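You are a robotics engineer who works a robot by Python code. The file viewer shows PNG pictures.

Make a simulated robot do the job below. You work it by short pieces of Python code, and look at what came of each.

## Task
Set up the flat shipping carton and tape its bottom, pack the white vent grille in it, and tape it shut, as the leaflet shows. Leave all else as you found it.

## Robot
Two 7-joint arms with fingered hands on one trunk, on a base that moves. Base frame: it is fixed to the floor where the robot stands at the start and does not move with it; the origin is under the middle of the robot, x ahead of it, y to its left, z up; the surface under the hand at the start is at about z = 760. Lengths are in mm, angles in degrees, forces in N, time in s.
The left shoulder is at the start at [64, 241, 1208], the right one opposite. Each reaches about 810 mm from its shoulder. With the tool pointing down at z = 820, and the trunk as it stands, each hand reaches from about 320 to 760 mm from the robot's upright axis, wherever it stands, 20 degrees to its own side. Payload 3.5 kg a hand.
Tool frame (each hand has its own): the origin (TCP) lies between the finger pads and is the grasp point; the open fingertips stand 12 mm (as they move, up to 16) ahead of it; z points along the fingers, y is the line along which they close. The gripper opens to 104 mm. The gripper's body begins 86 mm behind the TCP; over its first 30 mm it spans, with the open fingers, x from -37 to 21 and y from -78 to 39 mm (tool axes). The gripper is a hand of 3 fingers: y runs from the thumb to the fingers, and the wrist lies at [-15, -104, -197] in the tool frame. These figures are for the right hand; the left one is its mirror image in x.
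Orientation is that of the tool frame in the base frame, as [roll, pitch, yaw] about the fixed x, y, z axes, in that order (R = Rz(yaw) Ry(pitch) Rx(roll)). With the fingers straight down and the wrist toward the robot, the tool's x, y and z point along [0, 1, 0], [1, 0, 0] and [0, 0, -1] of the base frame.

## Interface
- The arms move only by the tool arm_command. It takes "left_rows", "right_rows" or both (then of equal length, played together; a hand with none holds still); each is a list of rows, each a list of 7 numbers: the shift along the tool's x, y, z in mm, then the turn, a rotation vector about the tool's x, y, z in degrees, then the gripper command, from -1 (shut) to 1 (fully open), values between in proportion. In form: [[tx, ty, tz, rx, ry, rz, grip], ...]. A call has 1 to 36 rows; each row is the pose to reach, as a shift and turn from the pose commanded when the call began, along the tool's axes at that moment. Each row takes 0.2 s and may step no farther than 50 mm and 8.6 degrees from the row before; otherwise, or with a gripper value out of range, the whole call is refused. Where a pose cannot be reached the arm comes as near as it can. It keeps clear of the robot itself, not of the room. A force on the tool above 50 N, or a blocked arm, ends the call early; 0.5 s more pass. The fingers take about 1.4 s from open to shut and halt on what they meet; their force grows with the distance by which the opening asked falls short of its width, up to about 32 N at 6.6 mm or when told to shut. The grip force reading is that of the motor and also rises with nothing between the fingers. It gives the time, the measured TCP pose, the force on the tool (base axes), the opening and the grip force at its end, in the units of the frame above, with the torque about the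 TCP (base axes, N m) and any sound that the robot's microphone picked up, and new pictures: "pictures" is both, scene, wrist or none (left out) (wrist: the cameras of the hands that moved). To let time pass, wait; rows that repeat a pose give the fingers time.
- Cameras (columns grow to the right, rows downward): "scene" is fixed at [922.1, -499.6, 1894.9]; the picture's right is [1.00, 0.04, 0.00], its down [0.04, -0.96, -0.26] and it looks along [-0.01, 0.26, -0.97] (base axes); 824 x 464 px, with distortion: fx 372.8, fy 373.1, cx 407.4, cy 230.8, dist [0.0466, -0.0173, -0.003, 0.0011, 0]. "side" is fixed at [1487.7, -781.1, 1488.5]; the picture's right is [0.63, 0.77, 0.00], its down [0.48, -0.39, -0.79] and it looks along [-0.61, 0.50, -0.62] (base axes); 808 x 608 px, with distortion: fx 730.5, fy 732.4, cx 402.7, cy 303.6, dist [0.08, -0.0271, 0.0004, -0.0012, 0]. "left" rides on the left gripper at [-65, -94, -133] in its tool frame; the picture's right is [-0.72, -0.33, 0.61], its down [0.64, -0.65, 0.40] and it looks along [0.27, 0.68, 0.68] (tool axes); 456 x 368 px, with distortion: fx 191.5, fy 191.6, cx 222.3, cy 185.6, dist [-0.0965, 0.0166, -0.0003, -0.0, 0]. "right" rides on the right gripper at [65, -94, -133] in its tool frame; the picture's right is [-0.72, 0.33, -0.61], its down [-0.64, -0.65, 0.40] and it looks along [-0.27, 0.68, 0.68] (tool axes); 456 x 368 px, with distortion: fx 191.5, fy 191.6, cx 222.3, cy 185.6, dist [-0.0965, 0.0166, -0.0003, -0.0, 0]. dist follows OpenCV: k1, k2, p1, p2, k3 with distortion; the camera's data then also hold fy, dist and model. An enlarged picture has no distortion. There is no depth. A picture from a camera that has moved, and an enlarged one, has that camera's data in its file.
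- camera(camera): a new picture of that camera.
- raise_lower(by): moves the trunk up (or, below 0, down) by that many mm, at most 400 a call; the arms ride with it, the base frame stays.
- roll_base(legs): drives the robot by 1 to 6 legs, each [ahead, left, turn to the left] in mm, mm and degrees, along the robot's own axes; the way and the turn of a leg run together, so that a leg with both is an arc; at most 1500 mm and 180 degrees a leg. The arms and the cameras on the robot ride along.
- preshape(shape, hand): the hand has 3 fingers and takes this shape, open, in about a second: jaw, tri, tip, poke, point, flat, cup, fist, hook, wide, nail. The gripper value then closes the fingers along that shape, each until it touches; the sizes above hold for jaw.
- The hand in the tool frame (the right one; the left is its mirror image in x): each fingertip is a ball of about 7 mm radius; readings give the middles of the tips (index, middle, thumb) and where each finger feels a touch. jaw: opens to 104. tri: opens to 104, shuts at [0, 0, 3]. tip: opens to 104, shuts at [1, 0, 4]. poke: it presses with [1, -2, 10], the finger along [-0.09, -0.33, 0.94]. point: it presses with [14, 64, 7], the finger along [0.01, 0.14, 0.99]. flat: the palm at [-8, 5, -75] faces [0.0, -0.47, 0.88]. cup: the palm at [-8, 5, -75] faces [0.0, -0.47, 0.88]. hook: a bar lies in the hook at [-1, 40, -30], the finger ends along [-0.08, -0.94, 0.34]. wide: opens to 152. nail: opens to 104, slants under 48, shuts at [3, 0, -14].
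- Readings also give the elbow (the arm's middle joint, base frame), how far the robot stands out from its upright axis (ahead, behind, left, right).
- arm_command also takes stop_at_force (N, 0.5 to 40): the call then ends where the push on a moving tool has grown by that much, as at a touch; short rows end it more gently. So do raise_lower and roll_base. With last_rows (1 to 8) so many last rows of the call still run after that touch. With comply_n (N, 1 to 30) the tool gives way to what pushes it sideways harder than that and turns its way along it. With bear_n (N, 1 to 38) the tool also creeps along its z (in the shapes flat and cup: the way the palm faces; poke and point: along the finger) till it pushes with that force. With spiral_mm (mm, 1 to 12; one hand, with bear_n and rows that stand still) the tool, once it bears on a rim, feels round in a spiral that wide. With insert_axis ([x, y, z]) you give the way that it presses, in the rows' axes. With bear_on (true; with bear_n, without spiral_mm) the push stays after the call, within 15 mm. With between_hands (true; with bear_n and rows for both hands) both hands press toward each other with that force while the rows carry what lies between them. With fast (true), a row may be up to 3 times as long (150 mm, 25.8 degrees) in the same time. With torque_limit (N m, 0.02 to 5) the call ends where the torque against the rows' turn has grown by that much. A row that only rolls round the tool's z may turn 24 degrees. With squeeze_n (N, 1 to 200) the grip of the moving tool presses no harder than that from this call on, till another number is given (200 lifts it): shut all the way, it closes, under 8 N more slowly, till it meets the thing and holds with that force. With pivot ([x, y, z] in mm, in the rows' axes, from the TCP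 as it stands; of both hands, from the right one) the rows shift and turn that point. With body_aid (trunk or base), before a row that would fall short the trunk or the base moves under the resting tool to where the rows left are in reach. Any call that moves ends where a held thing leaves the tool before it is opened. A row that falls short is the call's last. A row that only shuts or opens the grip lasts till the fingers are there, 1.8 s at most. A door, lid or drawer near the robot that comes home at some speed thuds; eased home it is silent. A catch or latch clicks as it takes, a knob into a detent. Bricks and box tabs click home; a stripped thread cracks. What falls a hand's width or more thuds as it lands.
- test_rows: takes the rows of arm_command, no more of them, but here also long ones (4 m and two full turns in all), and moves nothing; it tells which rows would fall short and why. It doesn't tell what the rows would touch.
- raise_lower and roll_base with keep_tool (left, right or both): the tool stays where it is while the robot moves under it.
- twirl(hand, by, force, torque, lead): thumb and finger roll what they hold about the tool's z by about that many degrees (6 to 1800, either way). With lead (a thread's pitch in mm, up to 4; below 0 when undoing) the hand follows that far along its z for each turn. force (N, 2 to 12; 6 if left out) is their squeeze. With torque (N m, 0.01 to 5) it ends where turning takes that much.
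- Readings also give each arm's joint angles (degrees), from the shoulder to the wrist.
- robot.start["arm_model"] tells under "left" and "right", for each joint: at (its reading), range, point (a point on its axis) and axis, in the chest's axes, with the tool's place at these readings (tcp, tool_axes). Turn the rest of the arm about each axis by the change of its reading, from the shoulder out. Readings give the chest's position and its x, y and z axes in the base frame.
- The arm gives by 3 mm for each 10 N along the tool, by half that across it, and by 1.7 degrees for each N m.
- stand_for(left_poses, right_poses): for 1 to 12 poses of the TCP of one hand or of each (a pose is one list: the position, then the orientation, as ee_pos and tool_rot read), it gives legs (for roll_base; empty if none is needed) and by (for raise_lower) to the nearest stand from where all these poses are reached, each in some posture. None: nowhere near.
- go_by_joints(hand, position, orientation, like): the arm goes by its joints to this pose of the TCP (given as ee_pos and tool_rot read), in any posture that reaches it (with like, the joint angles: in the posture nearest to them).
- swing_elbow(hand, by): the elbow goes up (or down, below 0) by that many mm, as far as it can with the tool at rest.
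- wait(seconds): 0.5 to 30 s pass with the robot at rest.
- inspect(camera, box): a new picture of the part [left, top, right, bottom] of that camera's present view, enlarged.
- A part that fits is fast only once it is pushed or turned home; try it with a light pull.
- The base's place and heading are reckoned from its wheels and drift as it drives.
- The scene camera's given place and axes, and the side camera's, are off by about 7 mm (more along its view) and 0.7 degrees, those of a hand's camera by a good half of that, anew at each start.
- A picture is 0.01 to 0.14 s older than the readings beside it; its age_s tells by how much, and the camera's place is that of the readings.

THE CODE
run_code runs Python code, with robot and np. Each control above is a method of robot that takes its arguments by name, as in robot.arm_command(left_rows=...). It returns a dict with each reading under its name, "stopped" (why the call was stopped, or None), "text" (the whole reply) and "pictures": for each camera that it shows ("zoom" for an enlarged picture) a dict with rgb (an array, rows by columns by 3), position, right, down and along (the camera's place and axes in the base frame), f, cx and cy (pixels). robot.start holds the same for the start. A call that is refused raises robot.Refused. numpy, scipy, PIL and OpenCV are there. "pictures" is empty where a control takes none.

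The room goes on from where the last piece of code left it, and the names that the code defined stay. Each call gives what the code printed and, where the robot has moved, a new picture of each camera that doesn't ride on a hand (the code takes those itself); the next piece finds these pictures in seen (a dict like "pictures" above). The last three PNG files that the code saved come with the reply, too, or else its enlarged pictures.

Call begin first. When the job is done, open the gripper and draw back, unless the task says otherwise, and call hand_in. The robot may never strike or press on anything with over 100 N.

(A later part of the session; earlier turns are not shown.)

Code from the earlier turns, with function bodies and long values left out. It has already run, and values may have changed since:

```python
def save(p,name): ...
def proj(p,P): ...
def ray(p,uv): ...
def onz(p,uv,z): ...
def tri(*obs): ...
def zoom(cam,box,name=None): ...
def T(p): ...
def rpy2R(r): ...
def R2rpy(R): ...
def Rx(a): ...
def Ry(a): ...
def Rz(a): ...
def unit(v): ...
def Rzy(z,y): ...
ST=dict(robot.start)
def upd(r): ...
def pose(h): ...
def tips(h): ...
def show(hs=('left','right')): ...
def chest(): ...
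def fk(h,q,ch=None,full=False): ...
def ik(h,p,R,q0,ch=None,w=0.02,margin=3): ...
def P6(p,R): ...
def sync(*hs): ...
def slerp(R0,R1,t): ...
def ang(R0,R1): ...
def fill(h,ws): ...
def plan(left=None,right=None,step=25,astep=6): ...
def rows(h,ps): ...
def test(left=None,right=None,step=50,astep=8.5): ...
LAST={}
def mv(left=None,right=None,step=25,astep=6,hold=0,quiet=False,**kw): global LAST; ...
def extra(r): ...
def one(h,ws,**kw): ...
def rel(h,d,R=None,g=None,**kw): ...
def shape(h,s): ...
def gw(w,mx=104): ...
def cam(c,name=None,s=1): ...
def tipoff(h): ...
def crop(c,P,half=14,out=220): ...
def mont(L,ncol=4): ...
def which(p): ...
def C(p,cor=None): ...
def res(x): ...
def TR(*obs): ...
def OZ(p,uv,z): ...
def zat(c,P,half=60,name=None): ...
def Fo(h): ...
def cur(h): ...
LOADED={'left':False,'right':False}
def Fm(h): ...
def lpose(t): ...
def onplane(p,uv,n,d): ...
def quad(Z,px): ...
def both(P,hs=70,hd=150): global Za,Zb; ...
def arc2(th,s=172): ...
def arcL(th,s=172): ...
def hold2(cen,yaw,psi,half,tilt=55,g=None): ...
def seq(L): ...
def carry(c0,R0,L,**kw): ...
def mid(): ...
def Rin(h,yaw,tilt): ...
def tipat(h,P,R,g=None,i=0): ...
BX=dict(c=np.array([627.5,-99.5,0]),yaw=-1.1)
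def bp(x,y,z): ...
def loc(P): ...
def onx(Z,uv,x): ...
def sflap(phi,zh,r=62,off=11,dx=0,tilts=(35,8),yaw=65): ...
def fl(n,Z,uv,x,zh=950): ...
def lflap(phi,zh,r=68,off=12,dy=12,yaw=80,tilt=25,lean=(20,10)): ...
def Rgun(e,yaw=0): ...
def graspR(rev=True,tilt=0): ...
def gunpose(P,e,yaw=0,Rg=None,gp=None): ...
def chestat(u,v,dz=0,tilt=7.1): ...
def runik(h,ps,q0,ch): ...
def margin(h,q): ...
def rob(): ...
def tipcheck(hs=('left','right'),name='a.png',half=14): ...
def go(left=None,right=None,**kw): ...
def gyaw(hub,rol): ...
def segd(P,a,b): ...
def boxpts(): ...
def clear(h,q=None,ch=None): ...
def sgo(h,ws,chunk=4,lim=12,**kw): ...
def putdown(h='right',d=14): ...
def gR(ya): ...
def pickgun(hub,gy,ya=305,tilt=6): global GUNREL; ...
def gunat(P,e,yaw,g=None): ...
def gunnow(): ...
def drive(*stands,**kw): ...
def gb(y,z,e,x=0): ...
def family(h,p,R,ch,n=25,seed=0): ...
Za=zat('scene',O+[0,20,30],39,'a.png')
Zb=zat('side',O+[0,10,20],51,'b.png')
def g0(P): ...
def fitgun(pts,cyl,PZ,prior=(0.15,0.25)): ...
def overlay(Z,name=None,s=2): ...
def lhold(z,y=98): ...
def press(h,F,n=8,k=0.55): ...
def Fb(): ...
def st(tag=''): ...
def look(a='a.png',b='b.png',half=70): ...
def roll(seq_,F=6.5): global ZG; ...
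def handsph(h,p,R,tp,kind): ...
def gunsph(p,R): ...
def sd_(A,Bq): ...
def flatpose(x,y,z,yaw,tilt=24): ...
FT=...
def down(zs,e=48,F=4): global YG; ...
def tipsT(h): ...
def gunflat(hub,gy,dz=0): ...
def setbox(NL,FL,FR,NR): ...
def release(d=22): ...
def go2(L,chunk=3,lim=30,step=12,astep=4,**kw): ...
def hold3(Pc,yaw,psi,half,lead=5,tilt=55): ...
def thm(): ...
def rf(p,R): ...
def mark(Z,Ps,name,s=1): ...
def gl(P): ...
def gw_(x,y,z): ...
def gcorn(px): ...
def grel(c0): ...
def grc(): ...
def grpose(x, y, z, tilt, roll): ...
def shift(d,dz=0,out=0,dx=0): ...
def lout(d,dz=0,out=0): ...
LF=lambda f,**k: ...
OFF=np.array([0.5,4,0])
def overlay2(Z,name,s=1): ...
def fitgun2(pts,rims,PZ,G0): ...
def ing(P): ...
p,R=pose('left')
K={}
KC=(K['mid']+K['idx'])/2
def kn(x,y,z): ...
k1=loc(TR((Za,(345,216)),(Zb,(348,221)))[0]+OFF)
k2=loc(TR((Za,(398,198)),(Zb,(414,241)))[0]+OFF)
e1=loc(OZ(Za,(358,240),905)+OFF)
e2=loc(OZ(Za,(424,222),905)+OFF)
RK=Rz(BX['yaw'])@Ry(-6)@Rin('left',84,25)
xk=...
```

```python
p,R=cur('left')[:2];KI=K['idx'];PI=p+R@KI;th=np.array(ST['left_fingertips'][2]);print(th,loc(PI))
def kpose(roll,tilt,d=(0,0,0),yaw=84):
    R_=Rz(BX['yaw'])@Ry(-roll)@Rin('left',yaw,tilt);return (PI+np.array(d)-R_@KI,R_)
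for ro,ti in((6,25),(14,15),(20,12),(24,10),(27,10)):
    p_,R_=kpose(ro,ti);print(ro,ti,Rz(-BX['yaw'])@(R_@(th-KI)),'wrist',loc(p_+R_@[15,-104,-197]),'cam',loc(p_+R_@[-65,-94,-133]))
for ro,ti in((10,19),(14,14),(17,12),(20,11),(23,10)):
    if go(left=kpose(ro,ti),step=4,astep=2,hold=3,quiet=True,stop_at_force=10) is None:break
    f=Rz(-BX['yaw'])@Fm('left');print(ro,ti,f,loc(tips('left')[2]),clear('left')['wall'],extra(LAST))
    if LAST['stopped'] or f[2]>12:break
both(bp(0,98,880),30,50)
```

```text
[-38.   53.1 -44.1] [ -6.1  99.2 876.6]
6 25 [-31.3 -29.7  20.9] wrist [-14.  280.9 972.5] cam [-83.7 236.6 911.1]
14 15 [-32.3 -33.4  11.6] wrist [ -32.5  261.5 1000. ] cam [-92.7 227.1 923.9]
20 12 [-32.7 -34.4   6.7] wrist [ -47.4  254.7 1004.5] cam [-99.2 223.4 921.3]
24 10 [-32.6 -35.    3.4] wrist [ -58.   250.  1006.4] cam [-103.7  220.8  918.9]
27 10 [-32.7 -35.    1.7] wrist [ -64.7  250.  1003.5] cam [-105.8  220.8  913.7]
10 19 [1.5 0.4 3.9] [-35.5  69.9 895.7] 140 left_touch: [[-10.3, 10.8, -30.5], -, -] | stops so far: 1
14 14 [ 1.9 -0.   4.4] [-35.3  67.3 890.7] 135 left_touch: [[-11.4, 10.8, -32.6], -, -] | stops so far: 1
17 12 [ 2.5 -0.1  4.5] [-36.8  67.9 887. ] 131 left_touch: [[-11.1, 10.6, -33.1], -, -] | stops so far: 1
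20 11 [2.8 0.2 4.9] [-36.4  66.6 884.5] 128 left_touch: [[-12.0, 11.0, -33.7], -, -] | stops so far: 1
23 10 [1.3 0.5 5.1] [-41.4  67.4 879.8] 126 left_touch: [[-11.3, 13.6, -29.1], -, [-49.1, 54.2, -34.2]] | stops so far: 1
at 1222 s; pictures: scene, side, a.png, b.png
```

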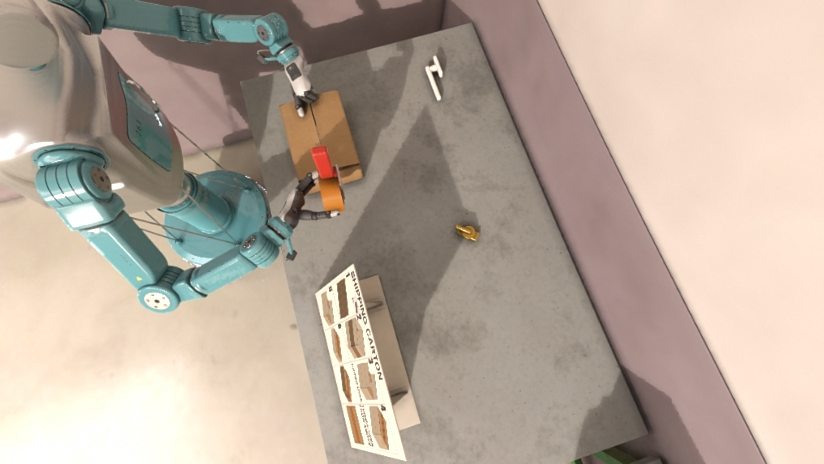

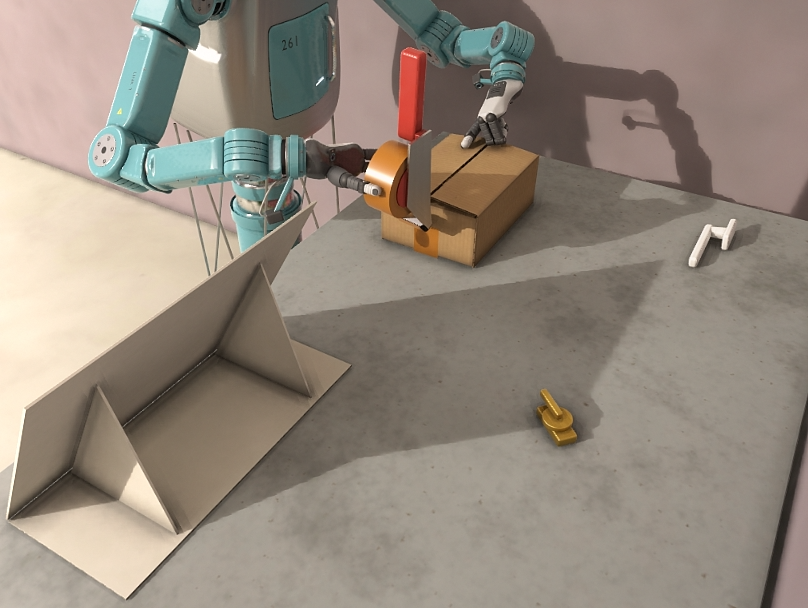

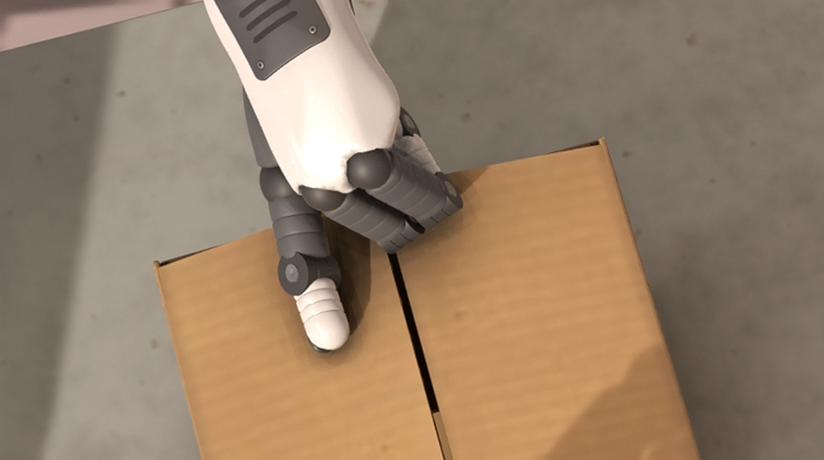

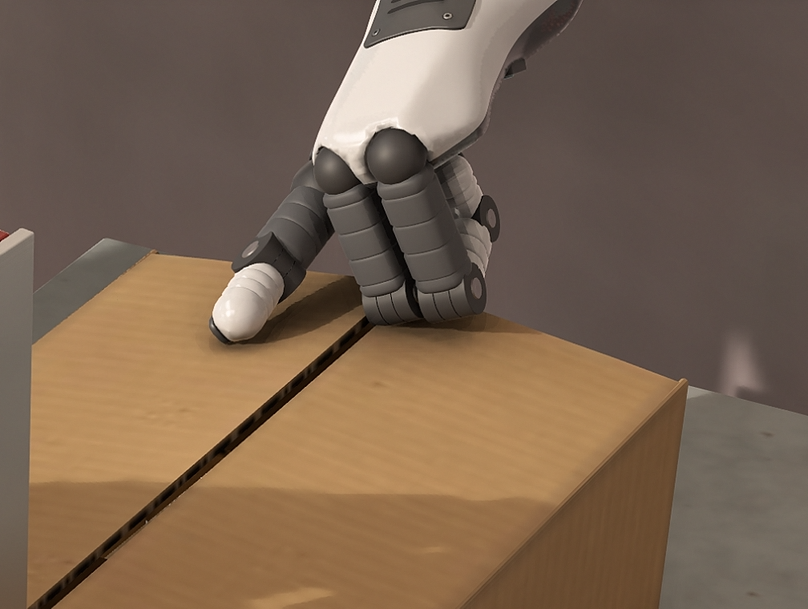

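```python
go(left=kpose(27,9,(0,0,-1)),step=3,astep=1.5,hold=3,quiet=True,stop_at_force=10);print(Fm('left'),extra(LAST))
press('left',12,k=0.4);print(extra(LAST),loc(tips('left')[2]),clear('left'))
Zl=zat('side',bp(0,98,880),45,'c.png')
both(bp(0,0,850),55,100)
```

```text
[ 1.7 -1.5  5.6] left_touch: [[-12.3, 13.3, -28.4], -, [-49.9, 53.2, -35.7]] | stops so far: 1
left [648.6 -31.3 844. ] [ 0.7  2.7 11.2]
left_touch: [[-11.1, 14.2, -28.6], -, [-49.9, 55.0, -36.1]] | stops so far: 1 [-43.1  67.3 874.1] {'leaf': 659, 'box': 116, 'wall': 122, 'table': 193}
at 1229 s; pictures: scene, side, c.png, a.png, b.png
```

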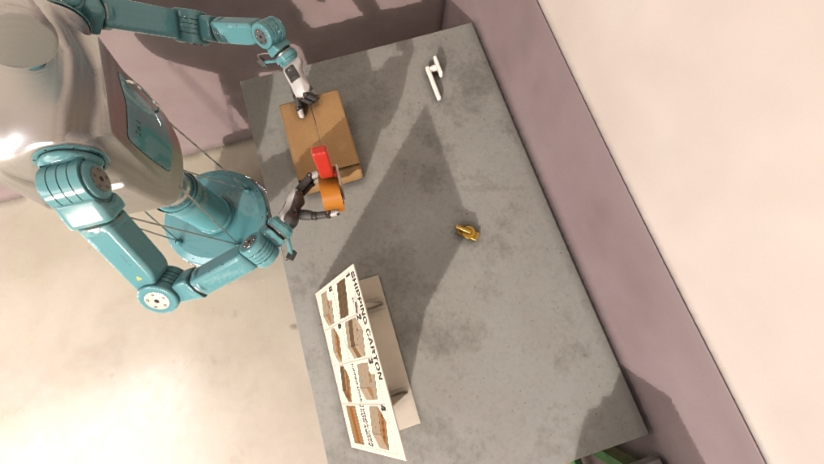

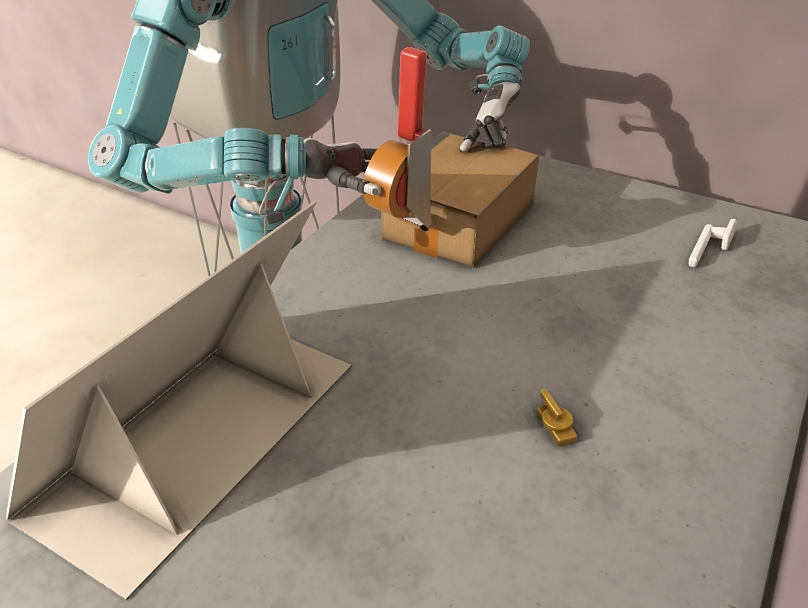

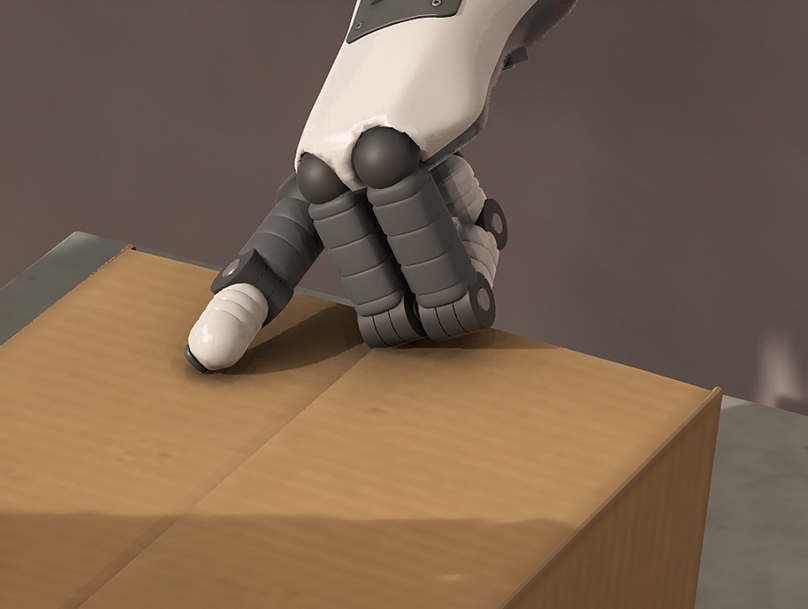

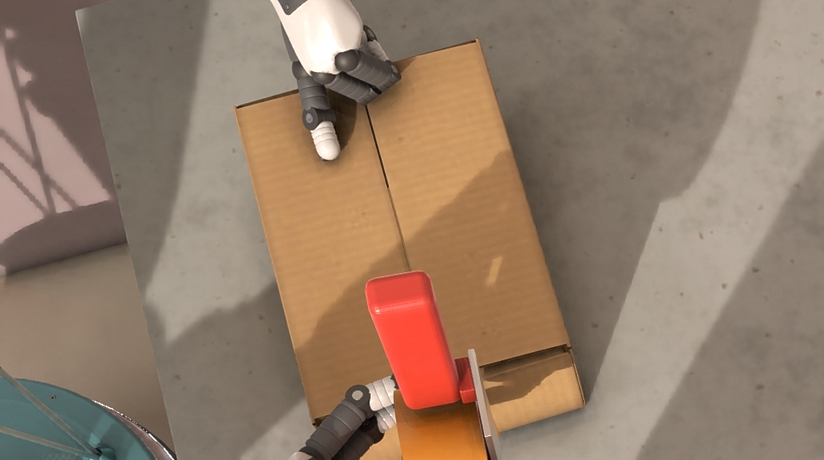

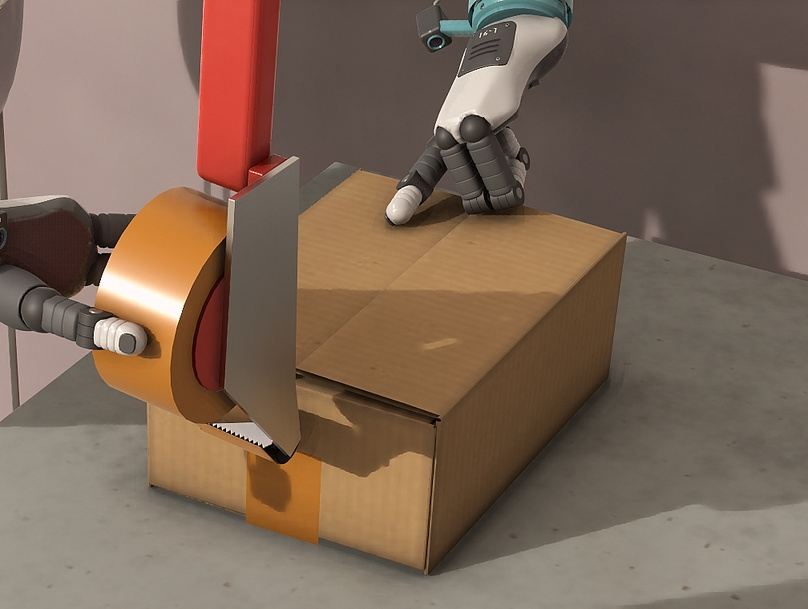

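```python
NL=TR((Za,(235,108)),(Zb,(358,171)));FL=TR((Za,(477,39)),(Zb,(627,233)));FR=TR((Za,(567,345)),(Zb,(441,419)));print(NL,FL,FR)
NR=OZ(Za,(313,424),864);s1=OZ(Za,(366,105),866);s2=OZ(Za,(408,268),866);print(NR,s1,s2,OZ(Zb,(297,370),866))
setbox(NL[0],FL[0],FR[0],NR)
print([loc(s) for s in(s1,s2)])
```

```text
(array([531.5, -21.7, 860.8]), [0.2, 0.2]) (array([716.8, -14.9, 861.9]), [0.8, 0.8]) (array([ 717.7, -273.9,  861.8]), [0.7, 0.7])
[ 533.4 -283.3  864. ] [624.9 -49.8 866. ] [ 624.  -186.8  866. ] [ 628.7 -274.9  866. ]
c [ 624.9 -148.5  862.1] size 185.0 260.3 yaw 2.5 0.3
[array([  2.4,  98.6, 866. ]), array([ -1.8, -38.3, 866. ])]
at 1229 s; pictures: none, as the robot has not moved
```

```python
BX['c']=np.array([624.9,-148.5,0])+OFF;BX['yaw']=0.3;BX['top']=866;BX['ridge']=0;TOP=866;GYAW=2.0;XG=0
def gb(y,z,e,x=0): return gunat(bp(x,y,TOP+z),e,GYAW)
print(test(right=[gb(-160,-48,110),gb(-141,-48,110),gb(-141,0,108),gb(-132,9,106),gb(0,8,94),gb(60,9,80),gb(128,9,52),gb(141,-5,48),gb(141,-58,48),gb(141,-58,66)]))
ok=sgo('right',[gb(-158,-48,110)],step=8,astep=2,chunk=2,lim=25)
mv(right=(None,),hold=3,quiet=True);W=Fm('right').copy();print(W)
go(right=gb(-148,-48,110),step=2.5,hold=3,quiet=True,stop_at_force=4);st('near')
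Zc=zat('side',gunnow()[0],40);overlay2(Zc,'b.png');zoom('right',[100,40,280,185],'a.png')
```

```text
right hand would fall short: row 15, 16 (row 15: the arm would meet the other arm; short by 21.0 mm and 4.0 degrees; another posture of the arm reaches the last pose; with body_aid the robot looks for a place from which the rows are in reach)
right fingertips at the last pose, as now bent (base frame): [[564.0, 253.0, 876.0], [566.0, 265.0, 890.0], [600.0, 189.0, 972.0]]
right p [ 624.5 -373.5  921.4] z [0.99, 0.09, 0.06] y [-0.08, 0.99, -0.1] F [-0.6  0.4 -4.2] M [-0.03, 0.02, 0.0] w 100.9 gf 32.3 q [10, 34, 13, 101, 109, -48, -164] elb [165.0, -461.0, 884.0]
  clear {'leaf': 119, 'box': 197, 'wall': 668, 'table': 127} left_touch: [[-11.2, 14.1, -29.1], -, [-49.6, 55.0, -35.6]] | stops so far: 1
[ 0.2  0.4 -4.2]
near roller [   0.3 -148.9  -48.5] F [-0.  -0.4  0.2] M [-0.03, 0.02, 0.0] L [ 0.4  2.6 11.3] w 100.9 left_touch: [[-11.1, 13.5, -28.8], -, [-48.5, 55.5, -36.1]] | stops so far: 1
at 1234 s; pictures: scene, side, b.png, a.png
```

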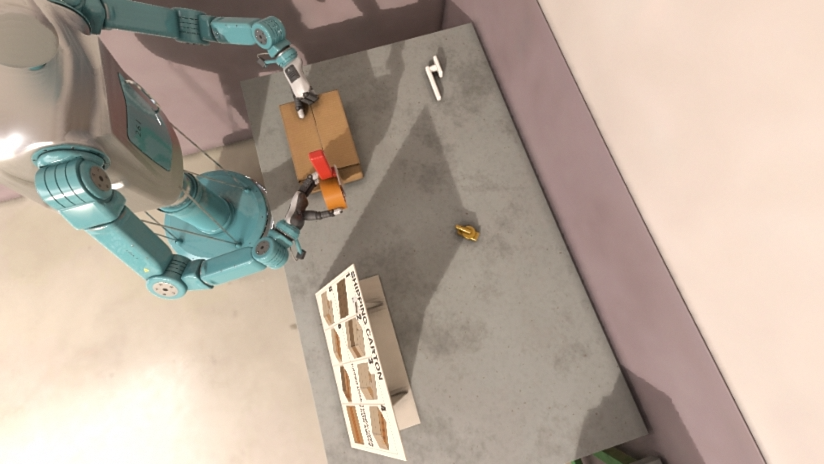

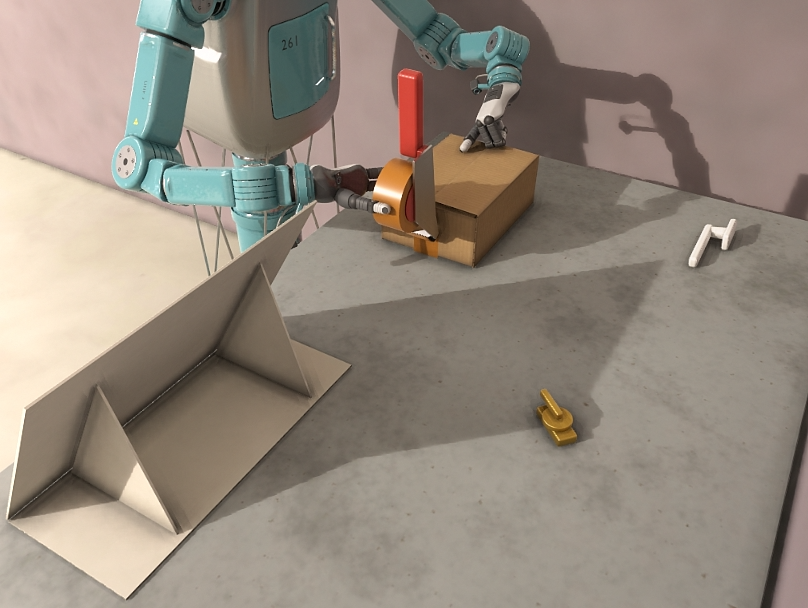

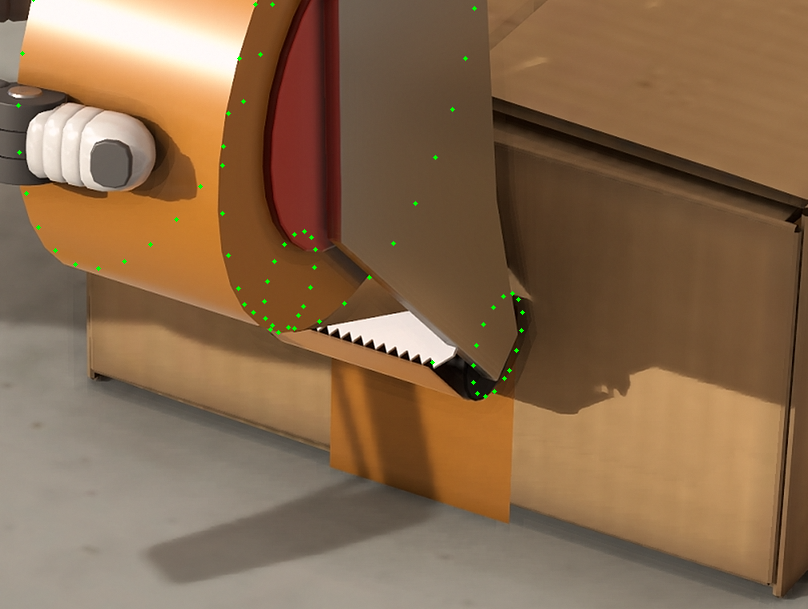

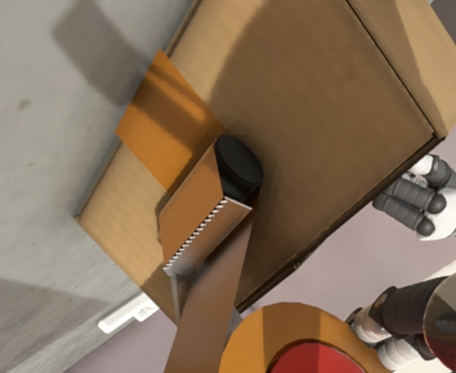

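```python
YG=-145
for i in range(6):
    go(right=gb(YG,-48,110),step=1.5,hold=3,quiet=True,stop_at_force=8);st(round(YG,1))
    if -Fb()[1]>3.5 or LAST['stopped']:break
    YG+=np.clip((4.5+Fb()[1])*0.5,0.6,2)
for z in(-40,-31,-22,-13):
    go(right=gb(YG,z,110),step=2.5,hold=3,quiet=True,stop_at_force=8);st((round(YG,1),z))
    if LAST['stopped']:break
    YG+=np.clip((4.2+Fb()[1])*0.5,-1,1)
look()
```

```text
-145 roller [   0.6 -146.4  -49.2] F [-0.5 -1.6  0. ] M [-0.21, 0.0, 0.06] L [ 0.5  2.7 11. ] w 100.9 left_touch: [[-11.1, 13.5, -29.1], -, [-48.2, 55.3, -36.6]] | stops so far: 1
-143.5 roller [  -0.  -147.2  -48. ] F [ 0.2 -3.2  0.2] M [-0.31, 0.02, 0.05] L [ 0.9  3.  11.2] w 100.9 left_touch: [[-10.3, 13.7, -28.5], -, [-49.5, 55.1, -36.2]] | stops so far: 1
-142.9 roller [   0.5 -146.   -48.3] F [-0.3 -3.7  0.3] M [-0.41, 0.05, 0.08] L [ 0.6  2.9 11.3] w 100.8 left_touch: [[-11.2, 13.7, -28.7], -, [-49.3, 55.3, -35.4]] | stops so far: 1
(np.float64(-142.9), -40) roller [   1.5 -147.   -39.9] F [-0.1 -3.9 -0.5] M [-0.45, -0.0, 0.04] L [ 0.5  2.9 10.9] w 101.3 left_touch: [[-10.9, 13.4, -29.0], -, [-48.9, 55.2, -35.8]] | stops so far: 1
(np.float64(-142.7), -31) roller [   0.5 -148.3  -33.7] F [ 0.1 -3.7 -0.5] M [-0.44, 0.01, 0.04] L [ 0.5  3.  11.1] w 101.3 left_touch: [[-10.7, 13.5, -28.6], -, [-48.9, 54.9, -36.0]] | heard: rip | stops so far: 1
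(np.float64(-142.4), -22) roller [   2.  -146.7  -23.2] F [-0.1 -5.  -0.3] M [-0.56, -0.01, 0.05] L [ 0.5  3.2 11.2] w 101.3 left_touch: [[-10.8, 14.2, -29.1], -, [-49.3, 55.6, -36.5]] | stops so far: 1
(np.float64(-142.9), -13) roller [   1.5 -147.5  -14.7] F [-0.2 -3.9 -0.1] M [-0.49, -0.02, 0.0] L [ 0.5  2.6 10.9] w 101.3 left_touch: [[-10.8, 14.3, -29.3], -, [-48.9, 54.8, -35.9]] | heard: rip | stops so far: 1
at 1244 s; pictures: scene, side, a.png, b.png
```

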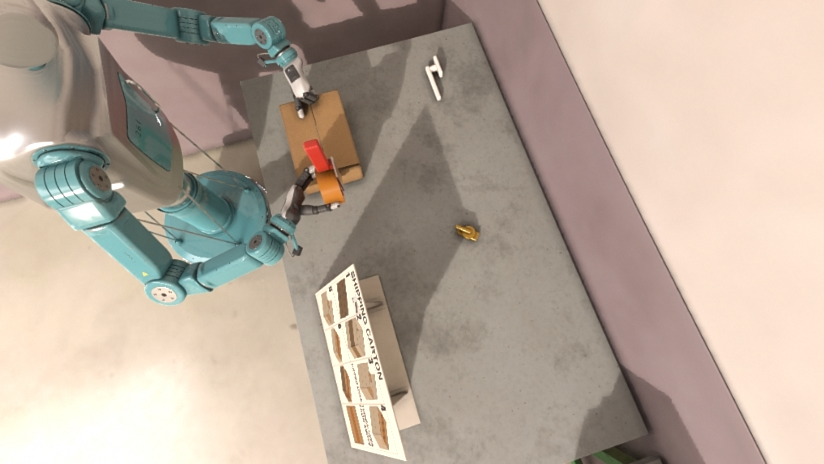

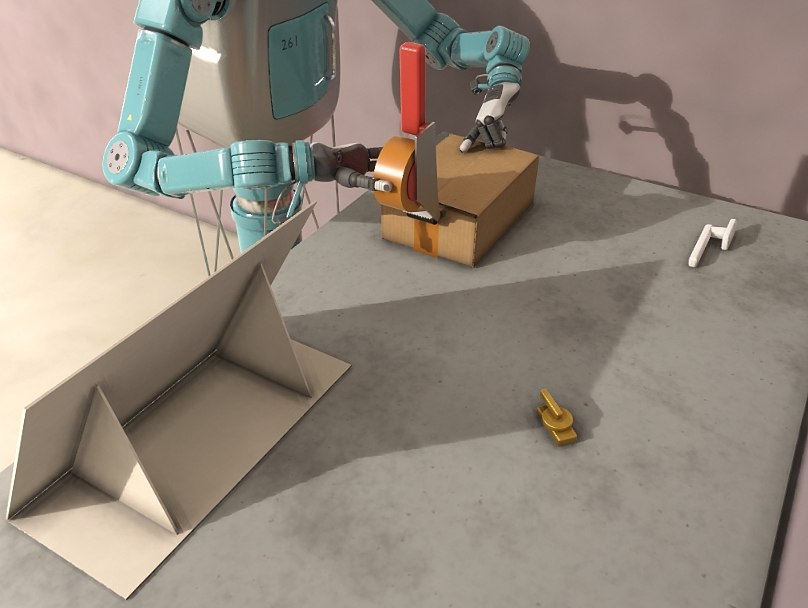

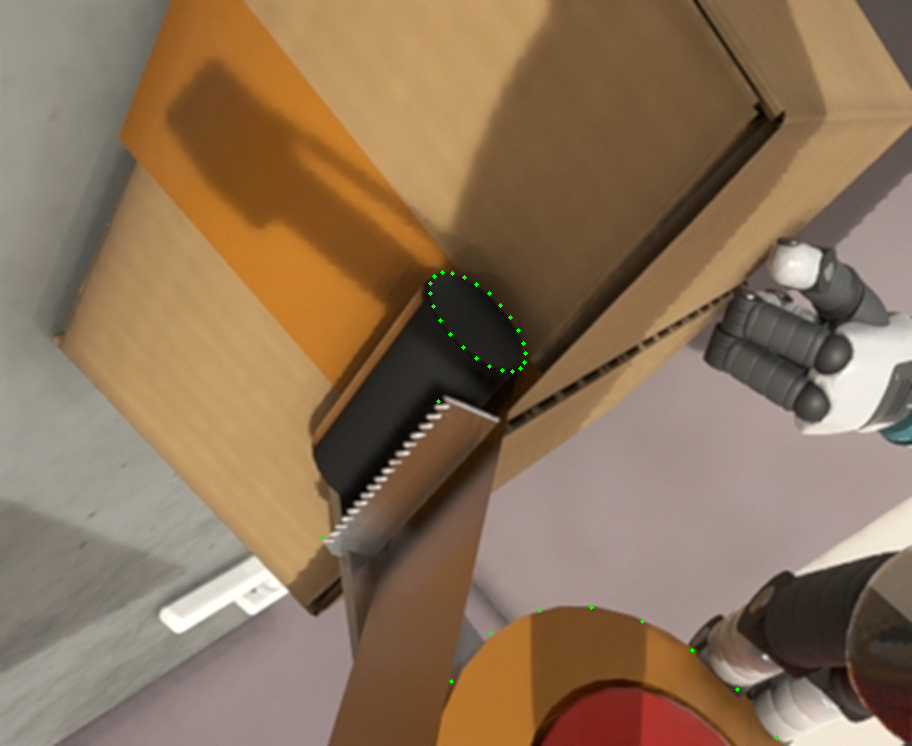

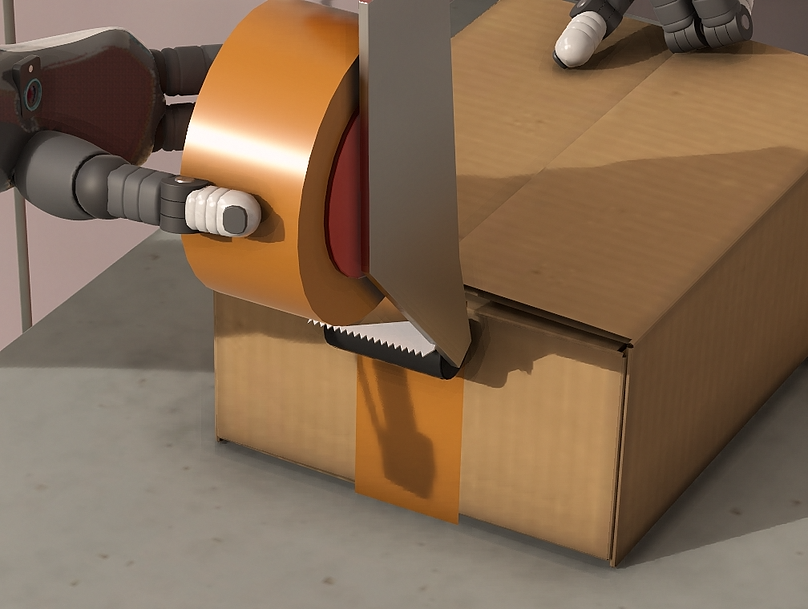

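```python
for y,z,e in [(-142.5,-5,110),(-142,2,109),(-139.5,8,108),(-135,11.5,107),(-129,11,106)]:
    if y>-136: GYAW=1.2
    go(right=gb(y,z,e),step=2.5,astep=1.5,hold=3,quiet=True,stop_at_force=10);st((y,z,e))
    if LAST['stopped']:break
ZG=10
if not LAST['stopped']:
    GYAW=0.6;roll([(-124,105),(-116,104)],F=7)
look()
```

```text
(-142.5, -5, 110) roller [   1.1 -146.6   -7.8] F [ 0.4 -4.6 -0.3] M [-0.47, -0.02, 0.04] L [ 0.2  2.5 11.2] w 101.3 left_touch: [[-10.9, 13.6, -28.9], -, [-49.4, 55.6, -35.6]] | stops so far: 1
(-142, 2, 109) roller [   0.2 -144.4    2.1] F [ 0.  -3.4  2.5] M [-0.2, 0.07, 0.01] L [ 0.8  2.4 11. ] w 101.3 left_touch: [[-11.0, 14.5, -28.8], -, [-48.8, 54.7, -36.3]] | heard: rip | stops so far: 1
(-139.5, 8, 108) roller [  -0.3 -140.9    9. ] F [-0.4 -0.5 -0.1] M [-0.06, 0.03, -0.01] L [ 0.8  2.  10.8] w 101.1 left_touch: [[-10.4, 14.0, -29.1], -, [-49.1, 55.0, -36.1]] | stops so far: 1
(-135, 11.5, 107) roller [   1.7 -137.4   10.7] F [-0.1 -0.1  0.3] M [-0.03, 0.01, 0.02] L [ 0.5  2.2 11.2] w 101.1 left_touch: [[-10.9, 14.3, -28.9], -, [-49.1, 54.5, -35.8]] | stops so far: 1
(-129, 11, 106) roller [   1.4 -129.5   11.1] F [-0.6 -2.3  4.3] M [0.06, 0.04, 0.0] L [ 0.7  3.  10.4] w 101.1 left_touch: [-, -, [-49.1, 54.1, -35.7]] | stops so far: 1
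(-124, 105, np.float64(8.9)) roller [   1.4 -124.8    9.7] F [ 0.2 -0.8  4.2] M [0.17, -0.01, -0.02] L [0.8 2.7 9.6] w 101.1 left_touch: [-, -, [-48.9, 56.1, -35.8]] | stops so far: 1
(-116, 104, np.float64(7.8)) roller [   0.5 -116.7    9.3] F [-0.  -1.   6.1] M [0.27, 0.05, 0.0] L [0.5 2.3 9.4] w 101.1 left_touch: [-, -, [-48.9, 56.0, -36.1]] | stops so far: 1
at 1255 s; pictures: scene, side, a.png, b.png
```

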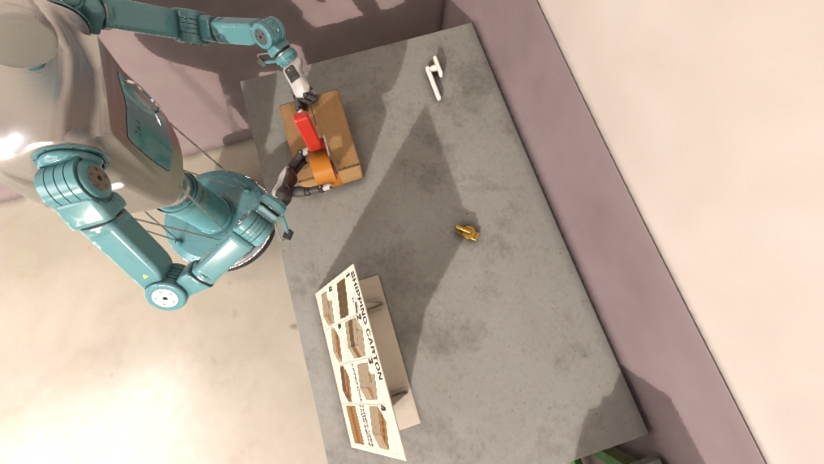

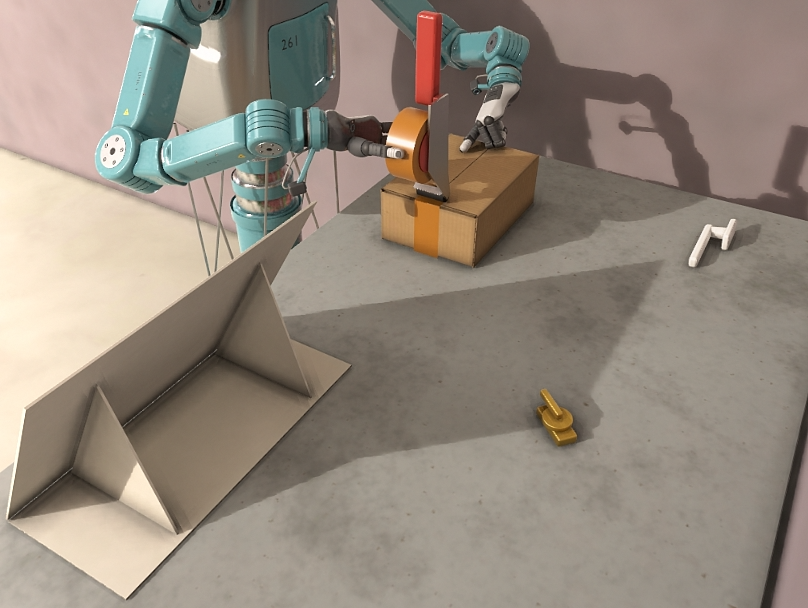

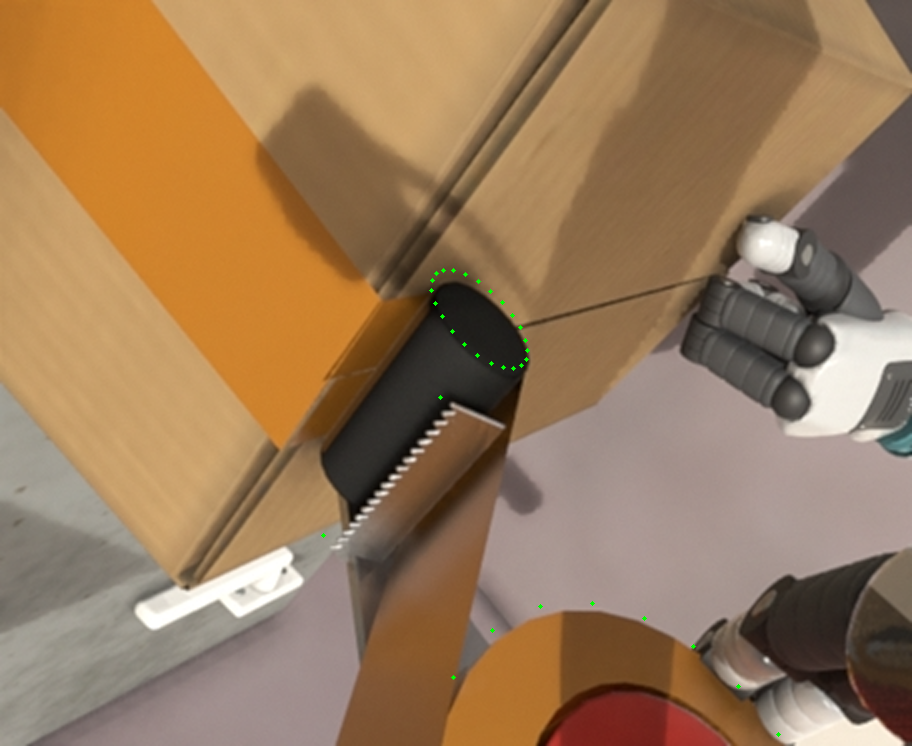

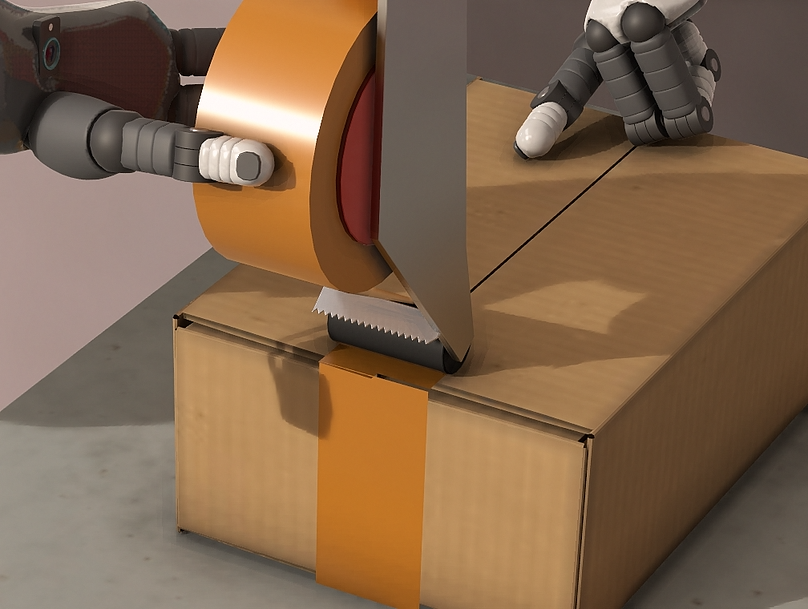

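```python
ok=roll([(-104,103),(-89,102),(-74,101),(-59,100),(-44,99),(-29,97),(-14,96),(0,95)],F=7)
look()
```

```text
(-104, 103, np.float64(7.4)) roller [  -0.1 -103.7    9.9] F [-0.4 -0.9  7.3] M [0.26, 0.04, 0.04] L [0.4 2.5 9.5] w 101.1 left_touch: [-, -, [-48.8, 55.7, -36.0]] | heard: rip | stops so far: 1
(-89, 102, np.float64(7.6)) roller [  1.4 -90.6  10.2] F [-0.2 -1.2  6.8] M [0.24, 0.03, 0.01] L [1.  2.5 9.3] w 101.1 left_touch: [-, -, [-48.7, 56.0, -36.5]] | stops so far: 1
(-74, 101, np.float64(7.5)) roller [  1.7 -74.7   9. ] F [-0.4 -1.   7.5] M [0.24, 0.07, 0.04] L [0.3 2.6 9.2] w 101.1 left_touch: [-, -, [-49.4, 57.2, -36.0]] | heard: rip | stops so far: 1
(-59, 100, np.float64(7.7)) roller [  1.2 -60.4   9.9] F [ 0.3 -1.4  6.8] M [0.19, 0.05, -0.02] L [0.5 2.6 9.2] w 101.1 left_touch: [-, -, [-49.5, 55.9, -35.8]] | heard: rip | stops so far: 1
(-44, 99, np.float64(7.6)) roller [  1.6 -43.5   8.5] F [-0.2 -0.9  7.1] M [0.2, 0.08, 0.02] L [0.4 2.2 9.4] w 101.1 left_touch: [-, -, [-48.5, 55.5, -34.9]] | heard: rip | stops so far: 1
(-29, 97, np.float64(7.6)) roller [  1.7 -26.6   9.2] F [-0.  -1.2  8.4] M [0.24, 0.07, -0.01] L [0.9 2.3 9.2] w 101.1 left_touch: [-, -, [-48.5, 56.6, -35.8]] | stops so far: 1
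(-14, 96, np.float64(8.2)) roller [  1.6 -14.6   8.7] F [ 0.3 -1.4  6.5] M [0.18, 0.06, 0.04] L [0.6 2.4 8.6] w 101.1 left_touch: [-, -, [-49.5, 56.4, -36.2]] | heard: rip | stops so far: 1
(0, 95, np.float64(8.0)) roller [ 0.7 -0.4  9.4] F [-0.2 -1.3  6.4] M [0.15, -0.01, 0.0] L [0.3 2.9 9.3] w 101.1 left_touch: [-, -, [-49.3, 56.2, -36.2]] | heard: rip | stops so far: 1
at 1270 s; pictures: scene, side, a.png, b.png
```

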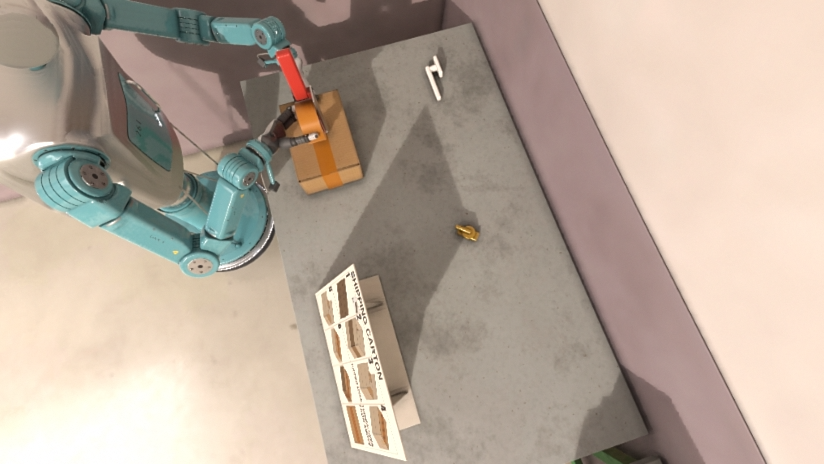

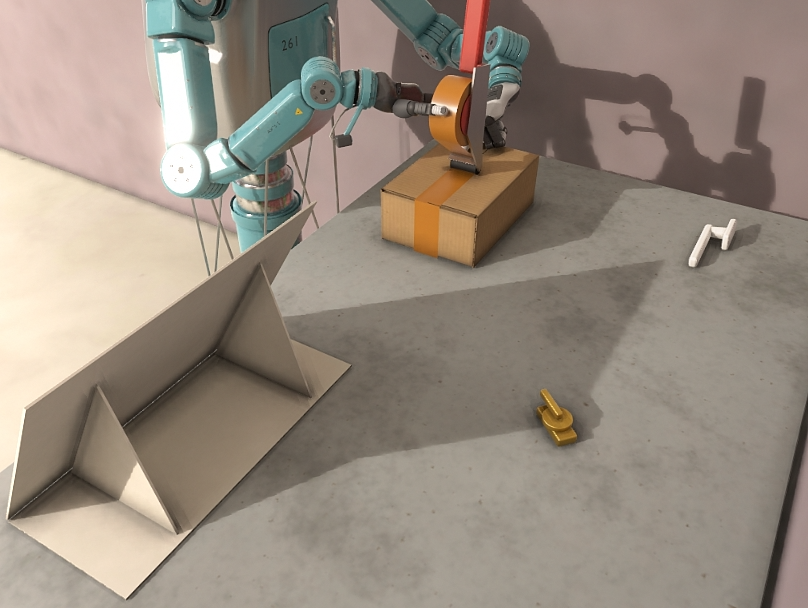

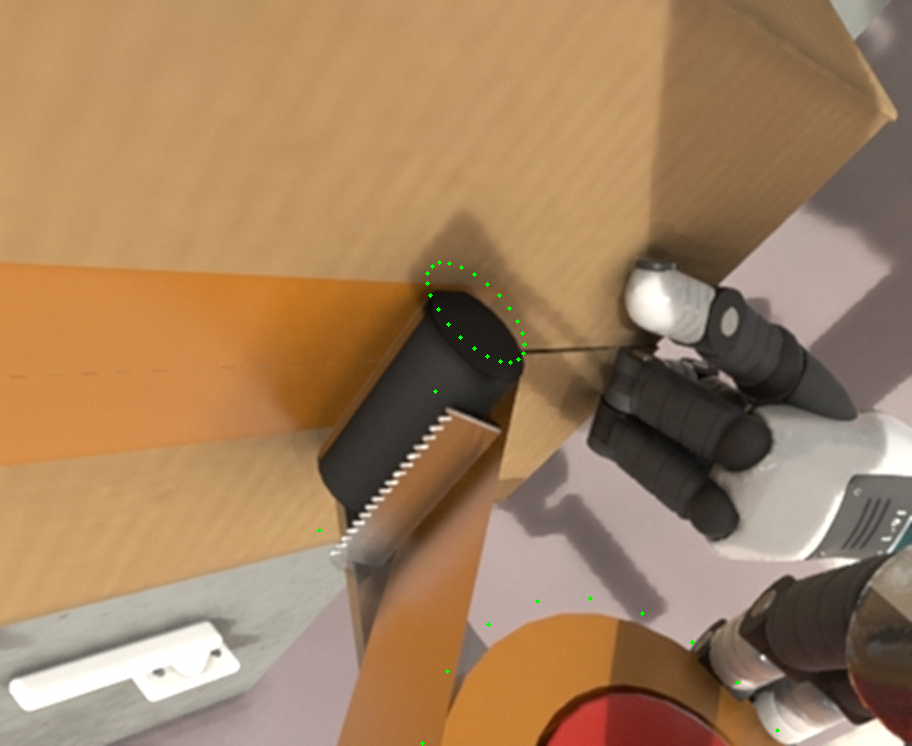

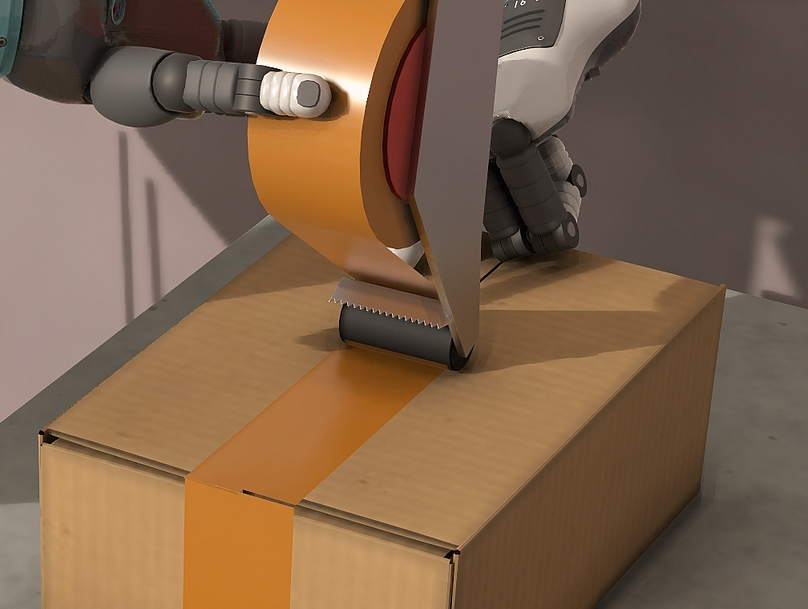

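```python
sync('left');p,R=pose('left');print(loc(p)-[0,0,TOP])
ws=[(p+[0,6,16],R),(p+[-10,25,35],R),(bp(-70,140,TOP+45),Rz(BX['yaw'])@Ry(-12)@Rin('left',52,18)),(bp(-175,105,TOP+75),Rz(BX['yaw'])@Rin('left',15,24))]
pr_,Rr_=pose('right');SR=np.vstack([handsph('right',pr_,Rr_,ST['right_fingertips'],'wide'),gunsph(pr_,Rr_)])
ps=plan(left=ws,step=20,astep=6)['left']
print([round(sd_(handsph('left',a,b,ST['left_fingertips'],'jaw'),SR)) for a,b,_ in ps])
print([round(min(s[2]-s[3] for s in handsph('left',a,b,ST['left_fingertips'],'jaw'))-TOP) for a,b,_ in ps])
print(test(left=ws))
```

```text
[ 25.  113.6 -23.8]
[54, 66, 79, 72, 67, 63, 62, 63, 65, 64, 66, 68, 70, 70, 72, 76]
[14, 23, 33, 42, 52, 62, 72, 81, 91, 96, 102, 107, 112, 116, 121, 126]
every row is in reach
left fingertips at the last pose, as now bent (base frame): [[412.0, 95.0, 993.0], [408.0, 113.0, 995.0], [471.0, 65.0, 996.0]]
at 1270 s; pictures: scene, side
```

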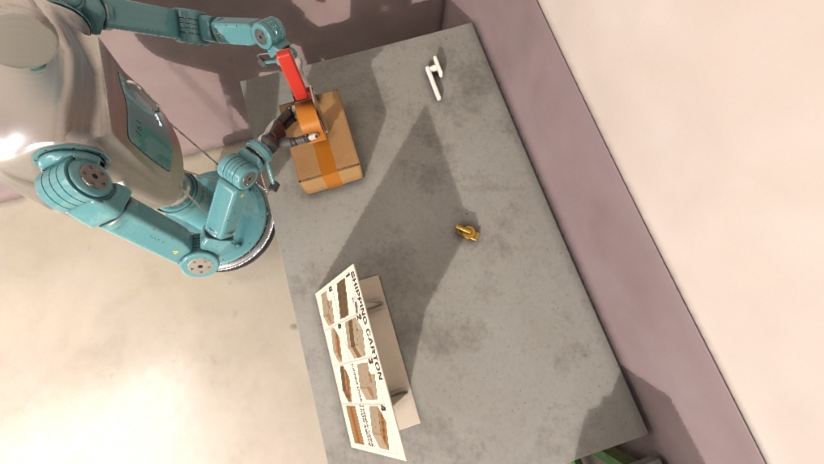

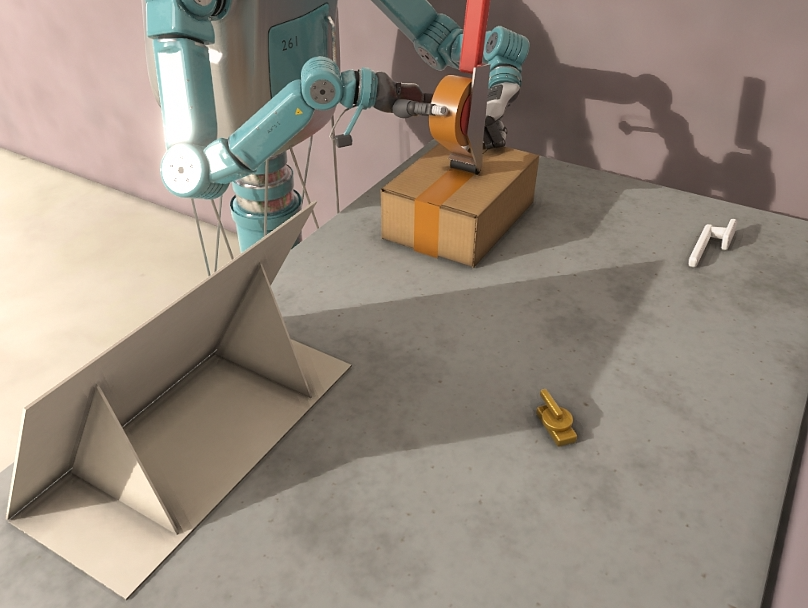

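```python
ws=[(p+[0,6,16],R),(p+[-10,22,30],R),(bp(-75,125,TOP+12),Rz(BX['yaw'])@Ry(-12)@Rin('left',50,18)),flatpose(-90,80,55,12)]
ps=plan(left=ws,step=20,astep=6)['left']
print([round(sd_(handsph('left',a,b,ST['left_fingertips'],'jaw'),SR)) for a,b,_ in ps])
print([round(min(s[2]-s[3] for s in handsph('left',a,b,ST['left_fingertips'],'jaw'))-TOP) for a,b,_ in ps])
LOADED['left']=False
ok=sgo('left',ws,step=15,astep=5,chunk=1,lim=45)
st()
if ok:
    shape('left','flat');print(ST['left_fingertips'],FT)
    ok=sgo('left',[flatpose(-60,72,22,12)],step=10,chunk=1,lim=45)
zat('side',bp(0,40,TOP),150,'a.png');0
```

```text
[54, 64, 75, 74, 69, 65, 62, 60, 60, 61, 63, 65, 68, 73, 76, 78, 81]
[14, 21, 28, 32, 37, 41, 45, 50, 54, 58, 58, 57, 56, 55, 54, 52, 51]
NOT MOVED left hand would fall short: row 12 (row 12: the arm would meet the robot's body; short by 5.0 mm and 2.0 degrees; the last pose is in reach with the trunk moved by 50.0 mm; with body_aid the robot looks for a place from which the rows are in reach)
 roller [ 0.7 -0.4  9.4] F [-0.2 -1.3  6.4] M [0.15, -0.01, 0.0] L [0.3 2.9 9.3] w 101.1 left_touch: [-, -, [-49.3, 56.2, -36.2]] | heard: rip | stops so far: 1
at 1270 s; pictures: scene, side, a.png
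```

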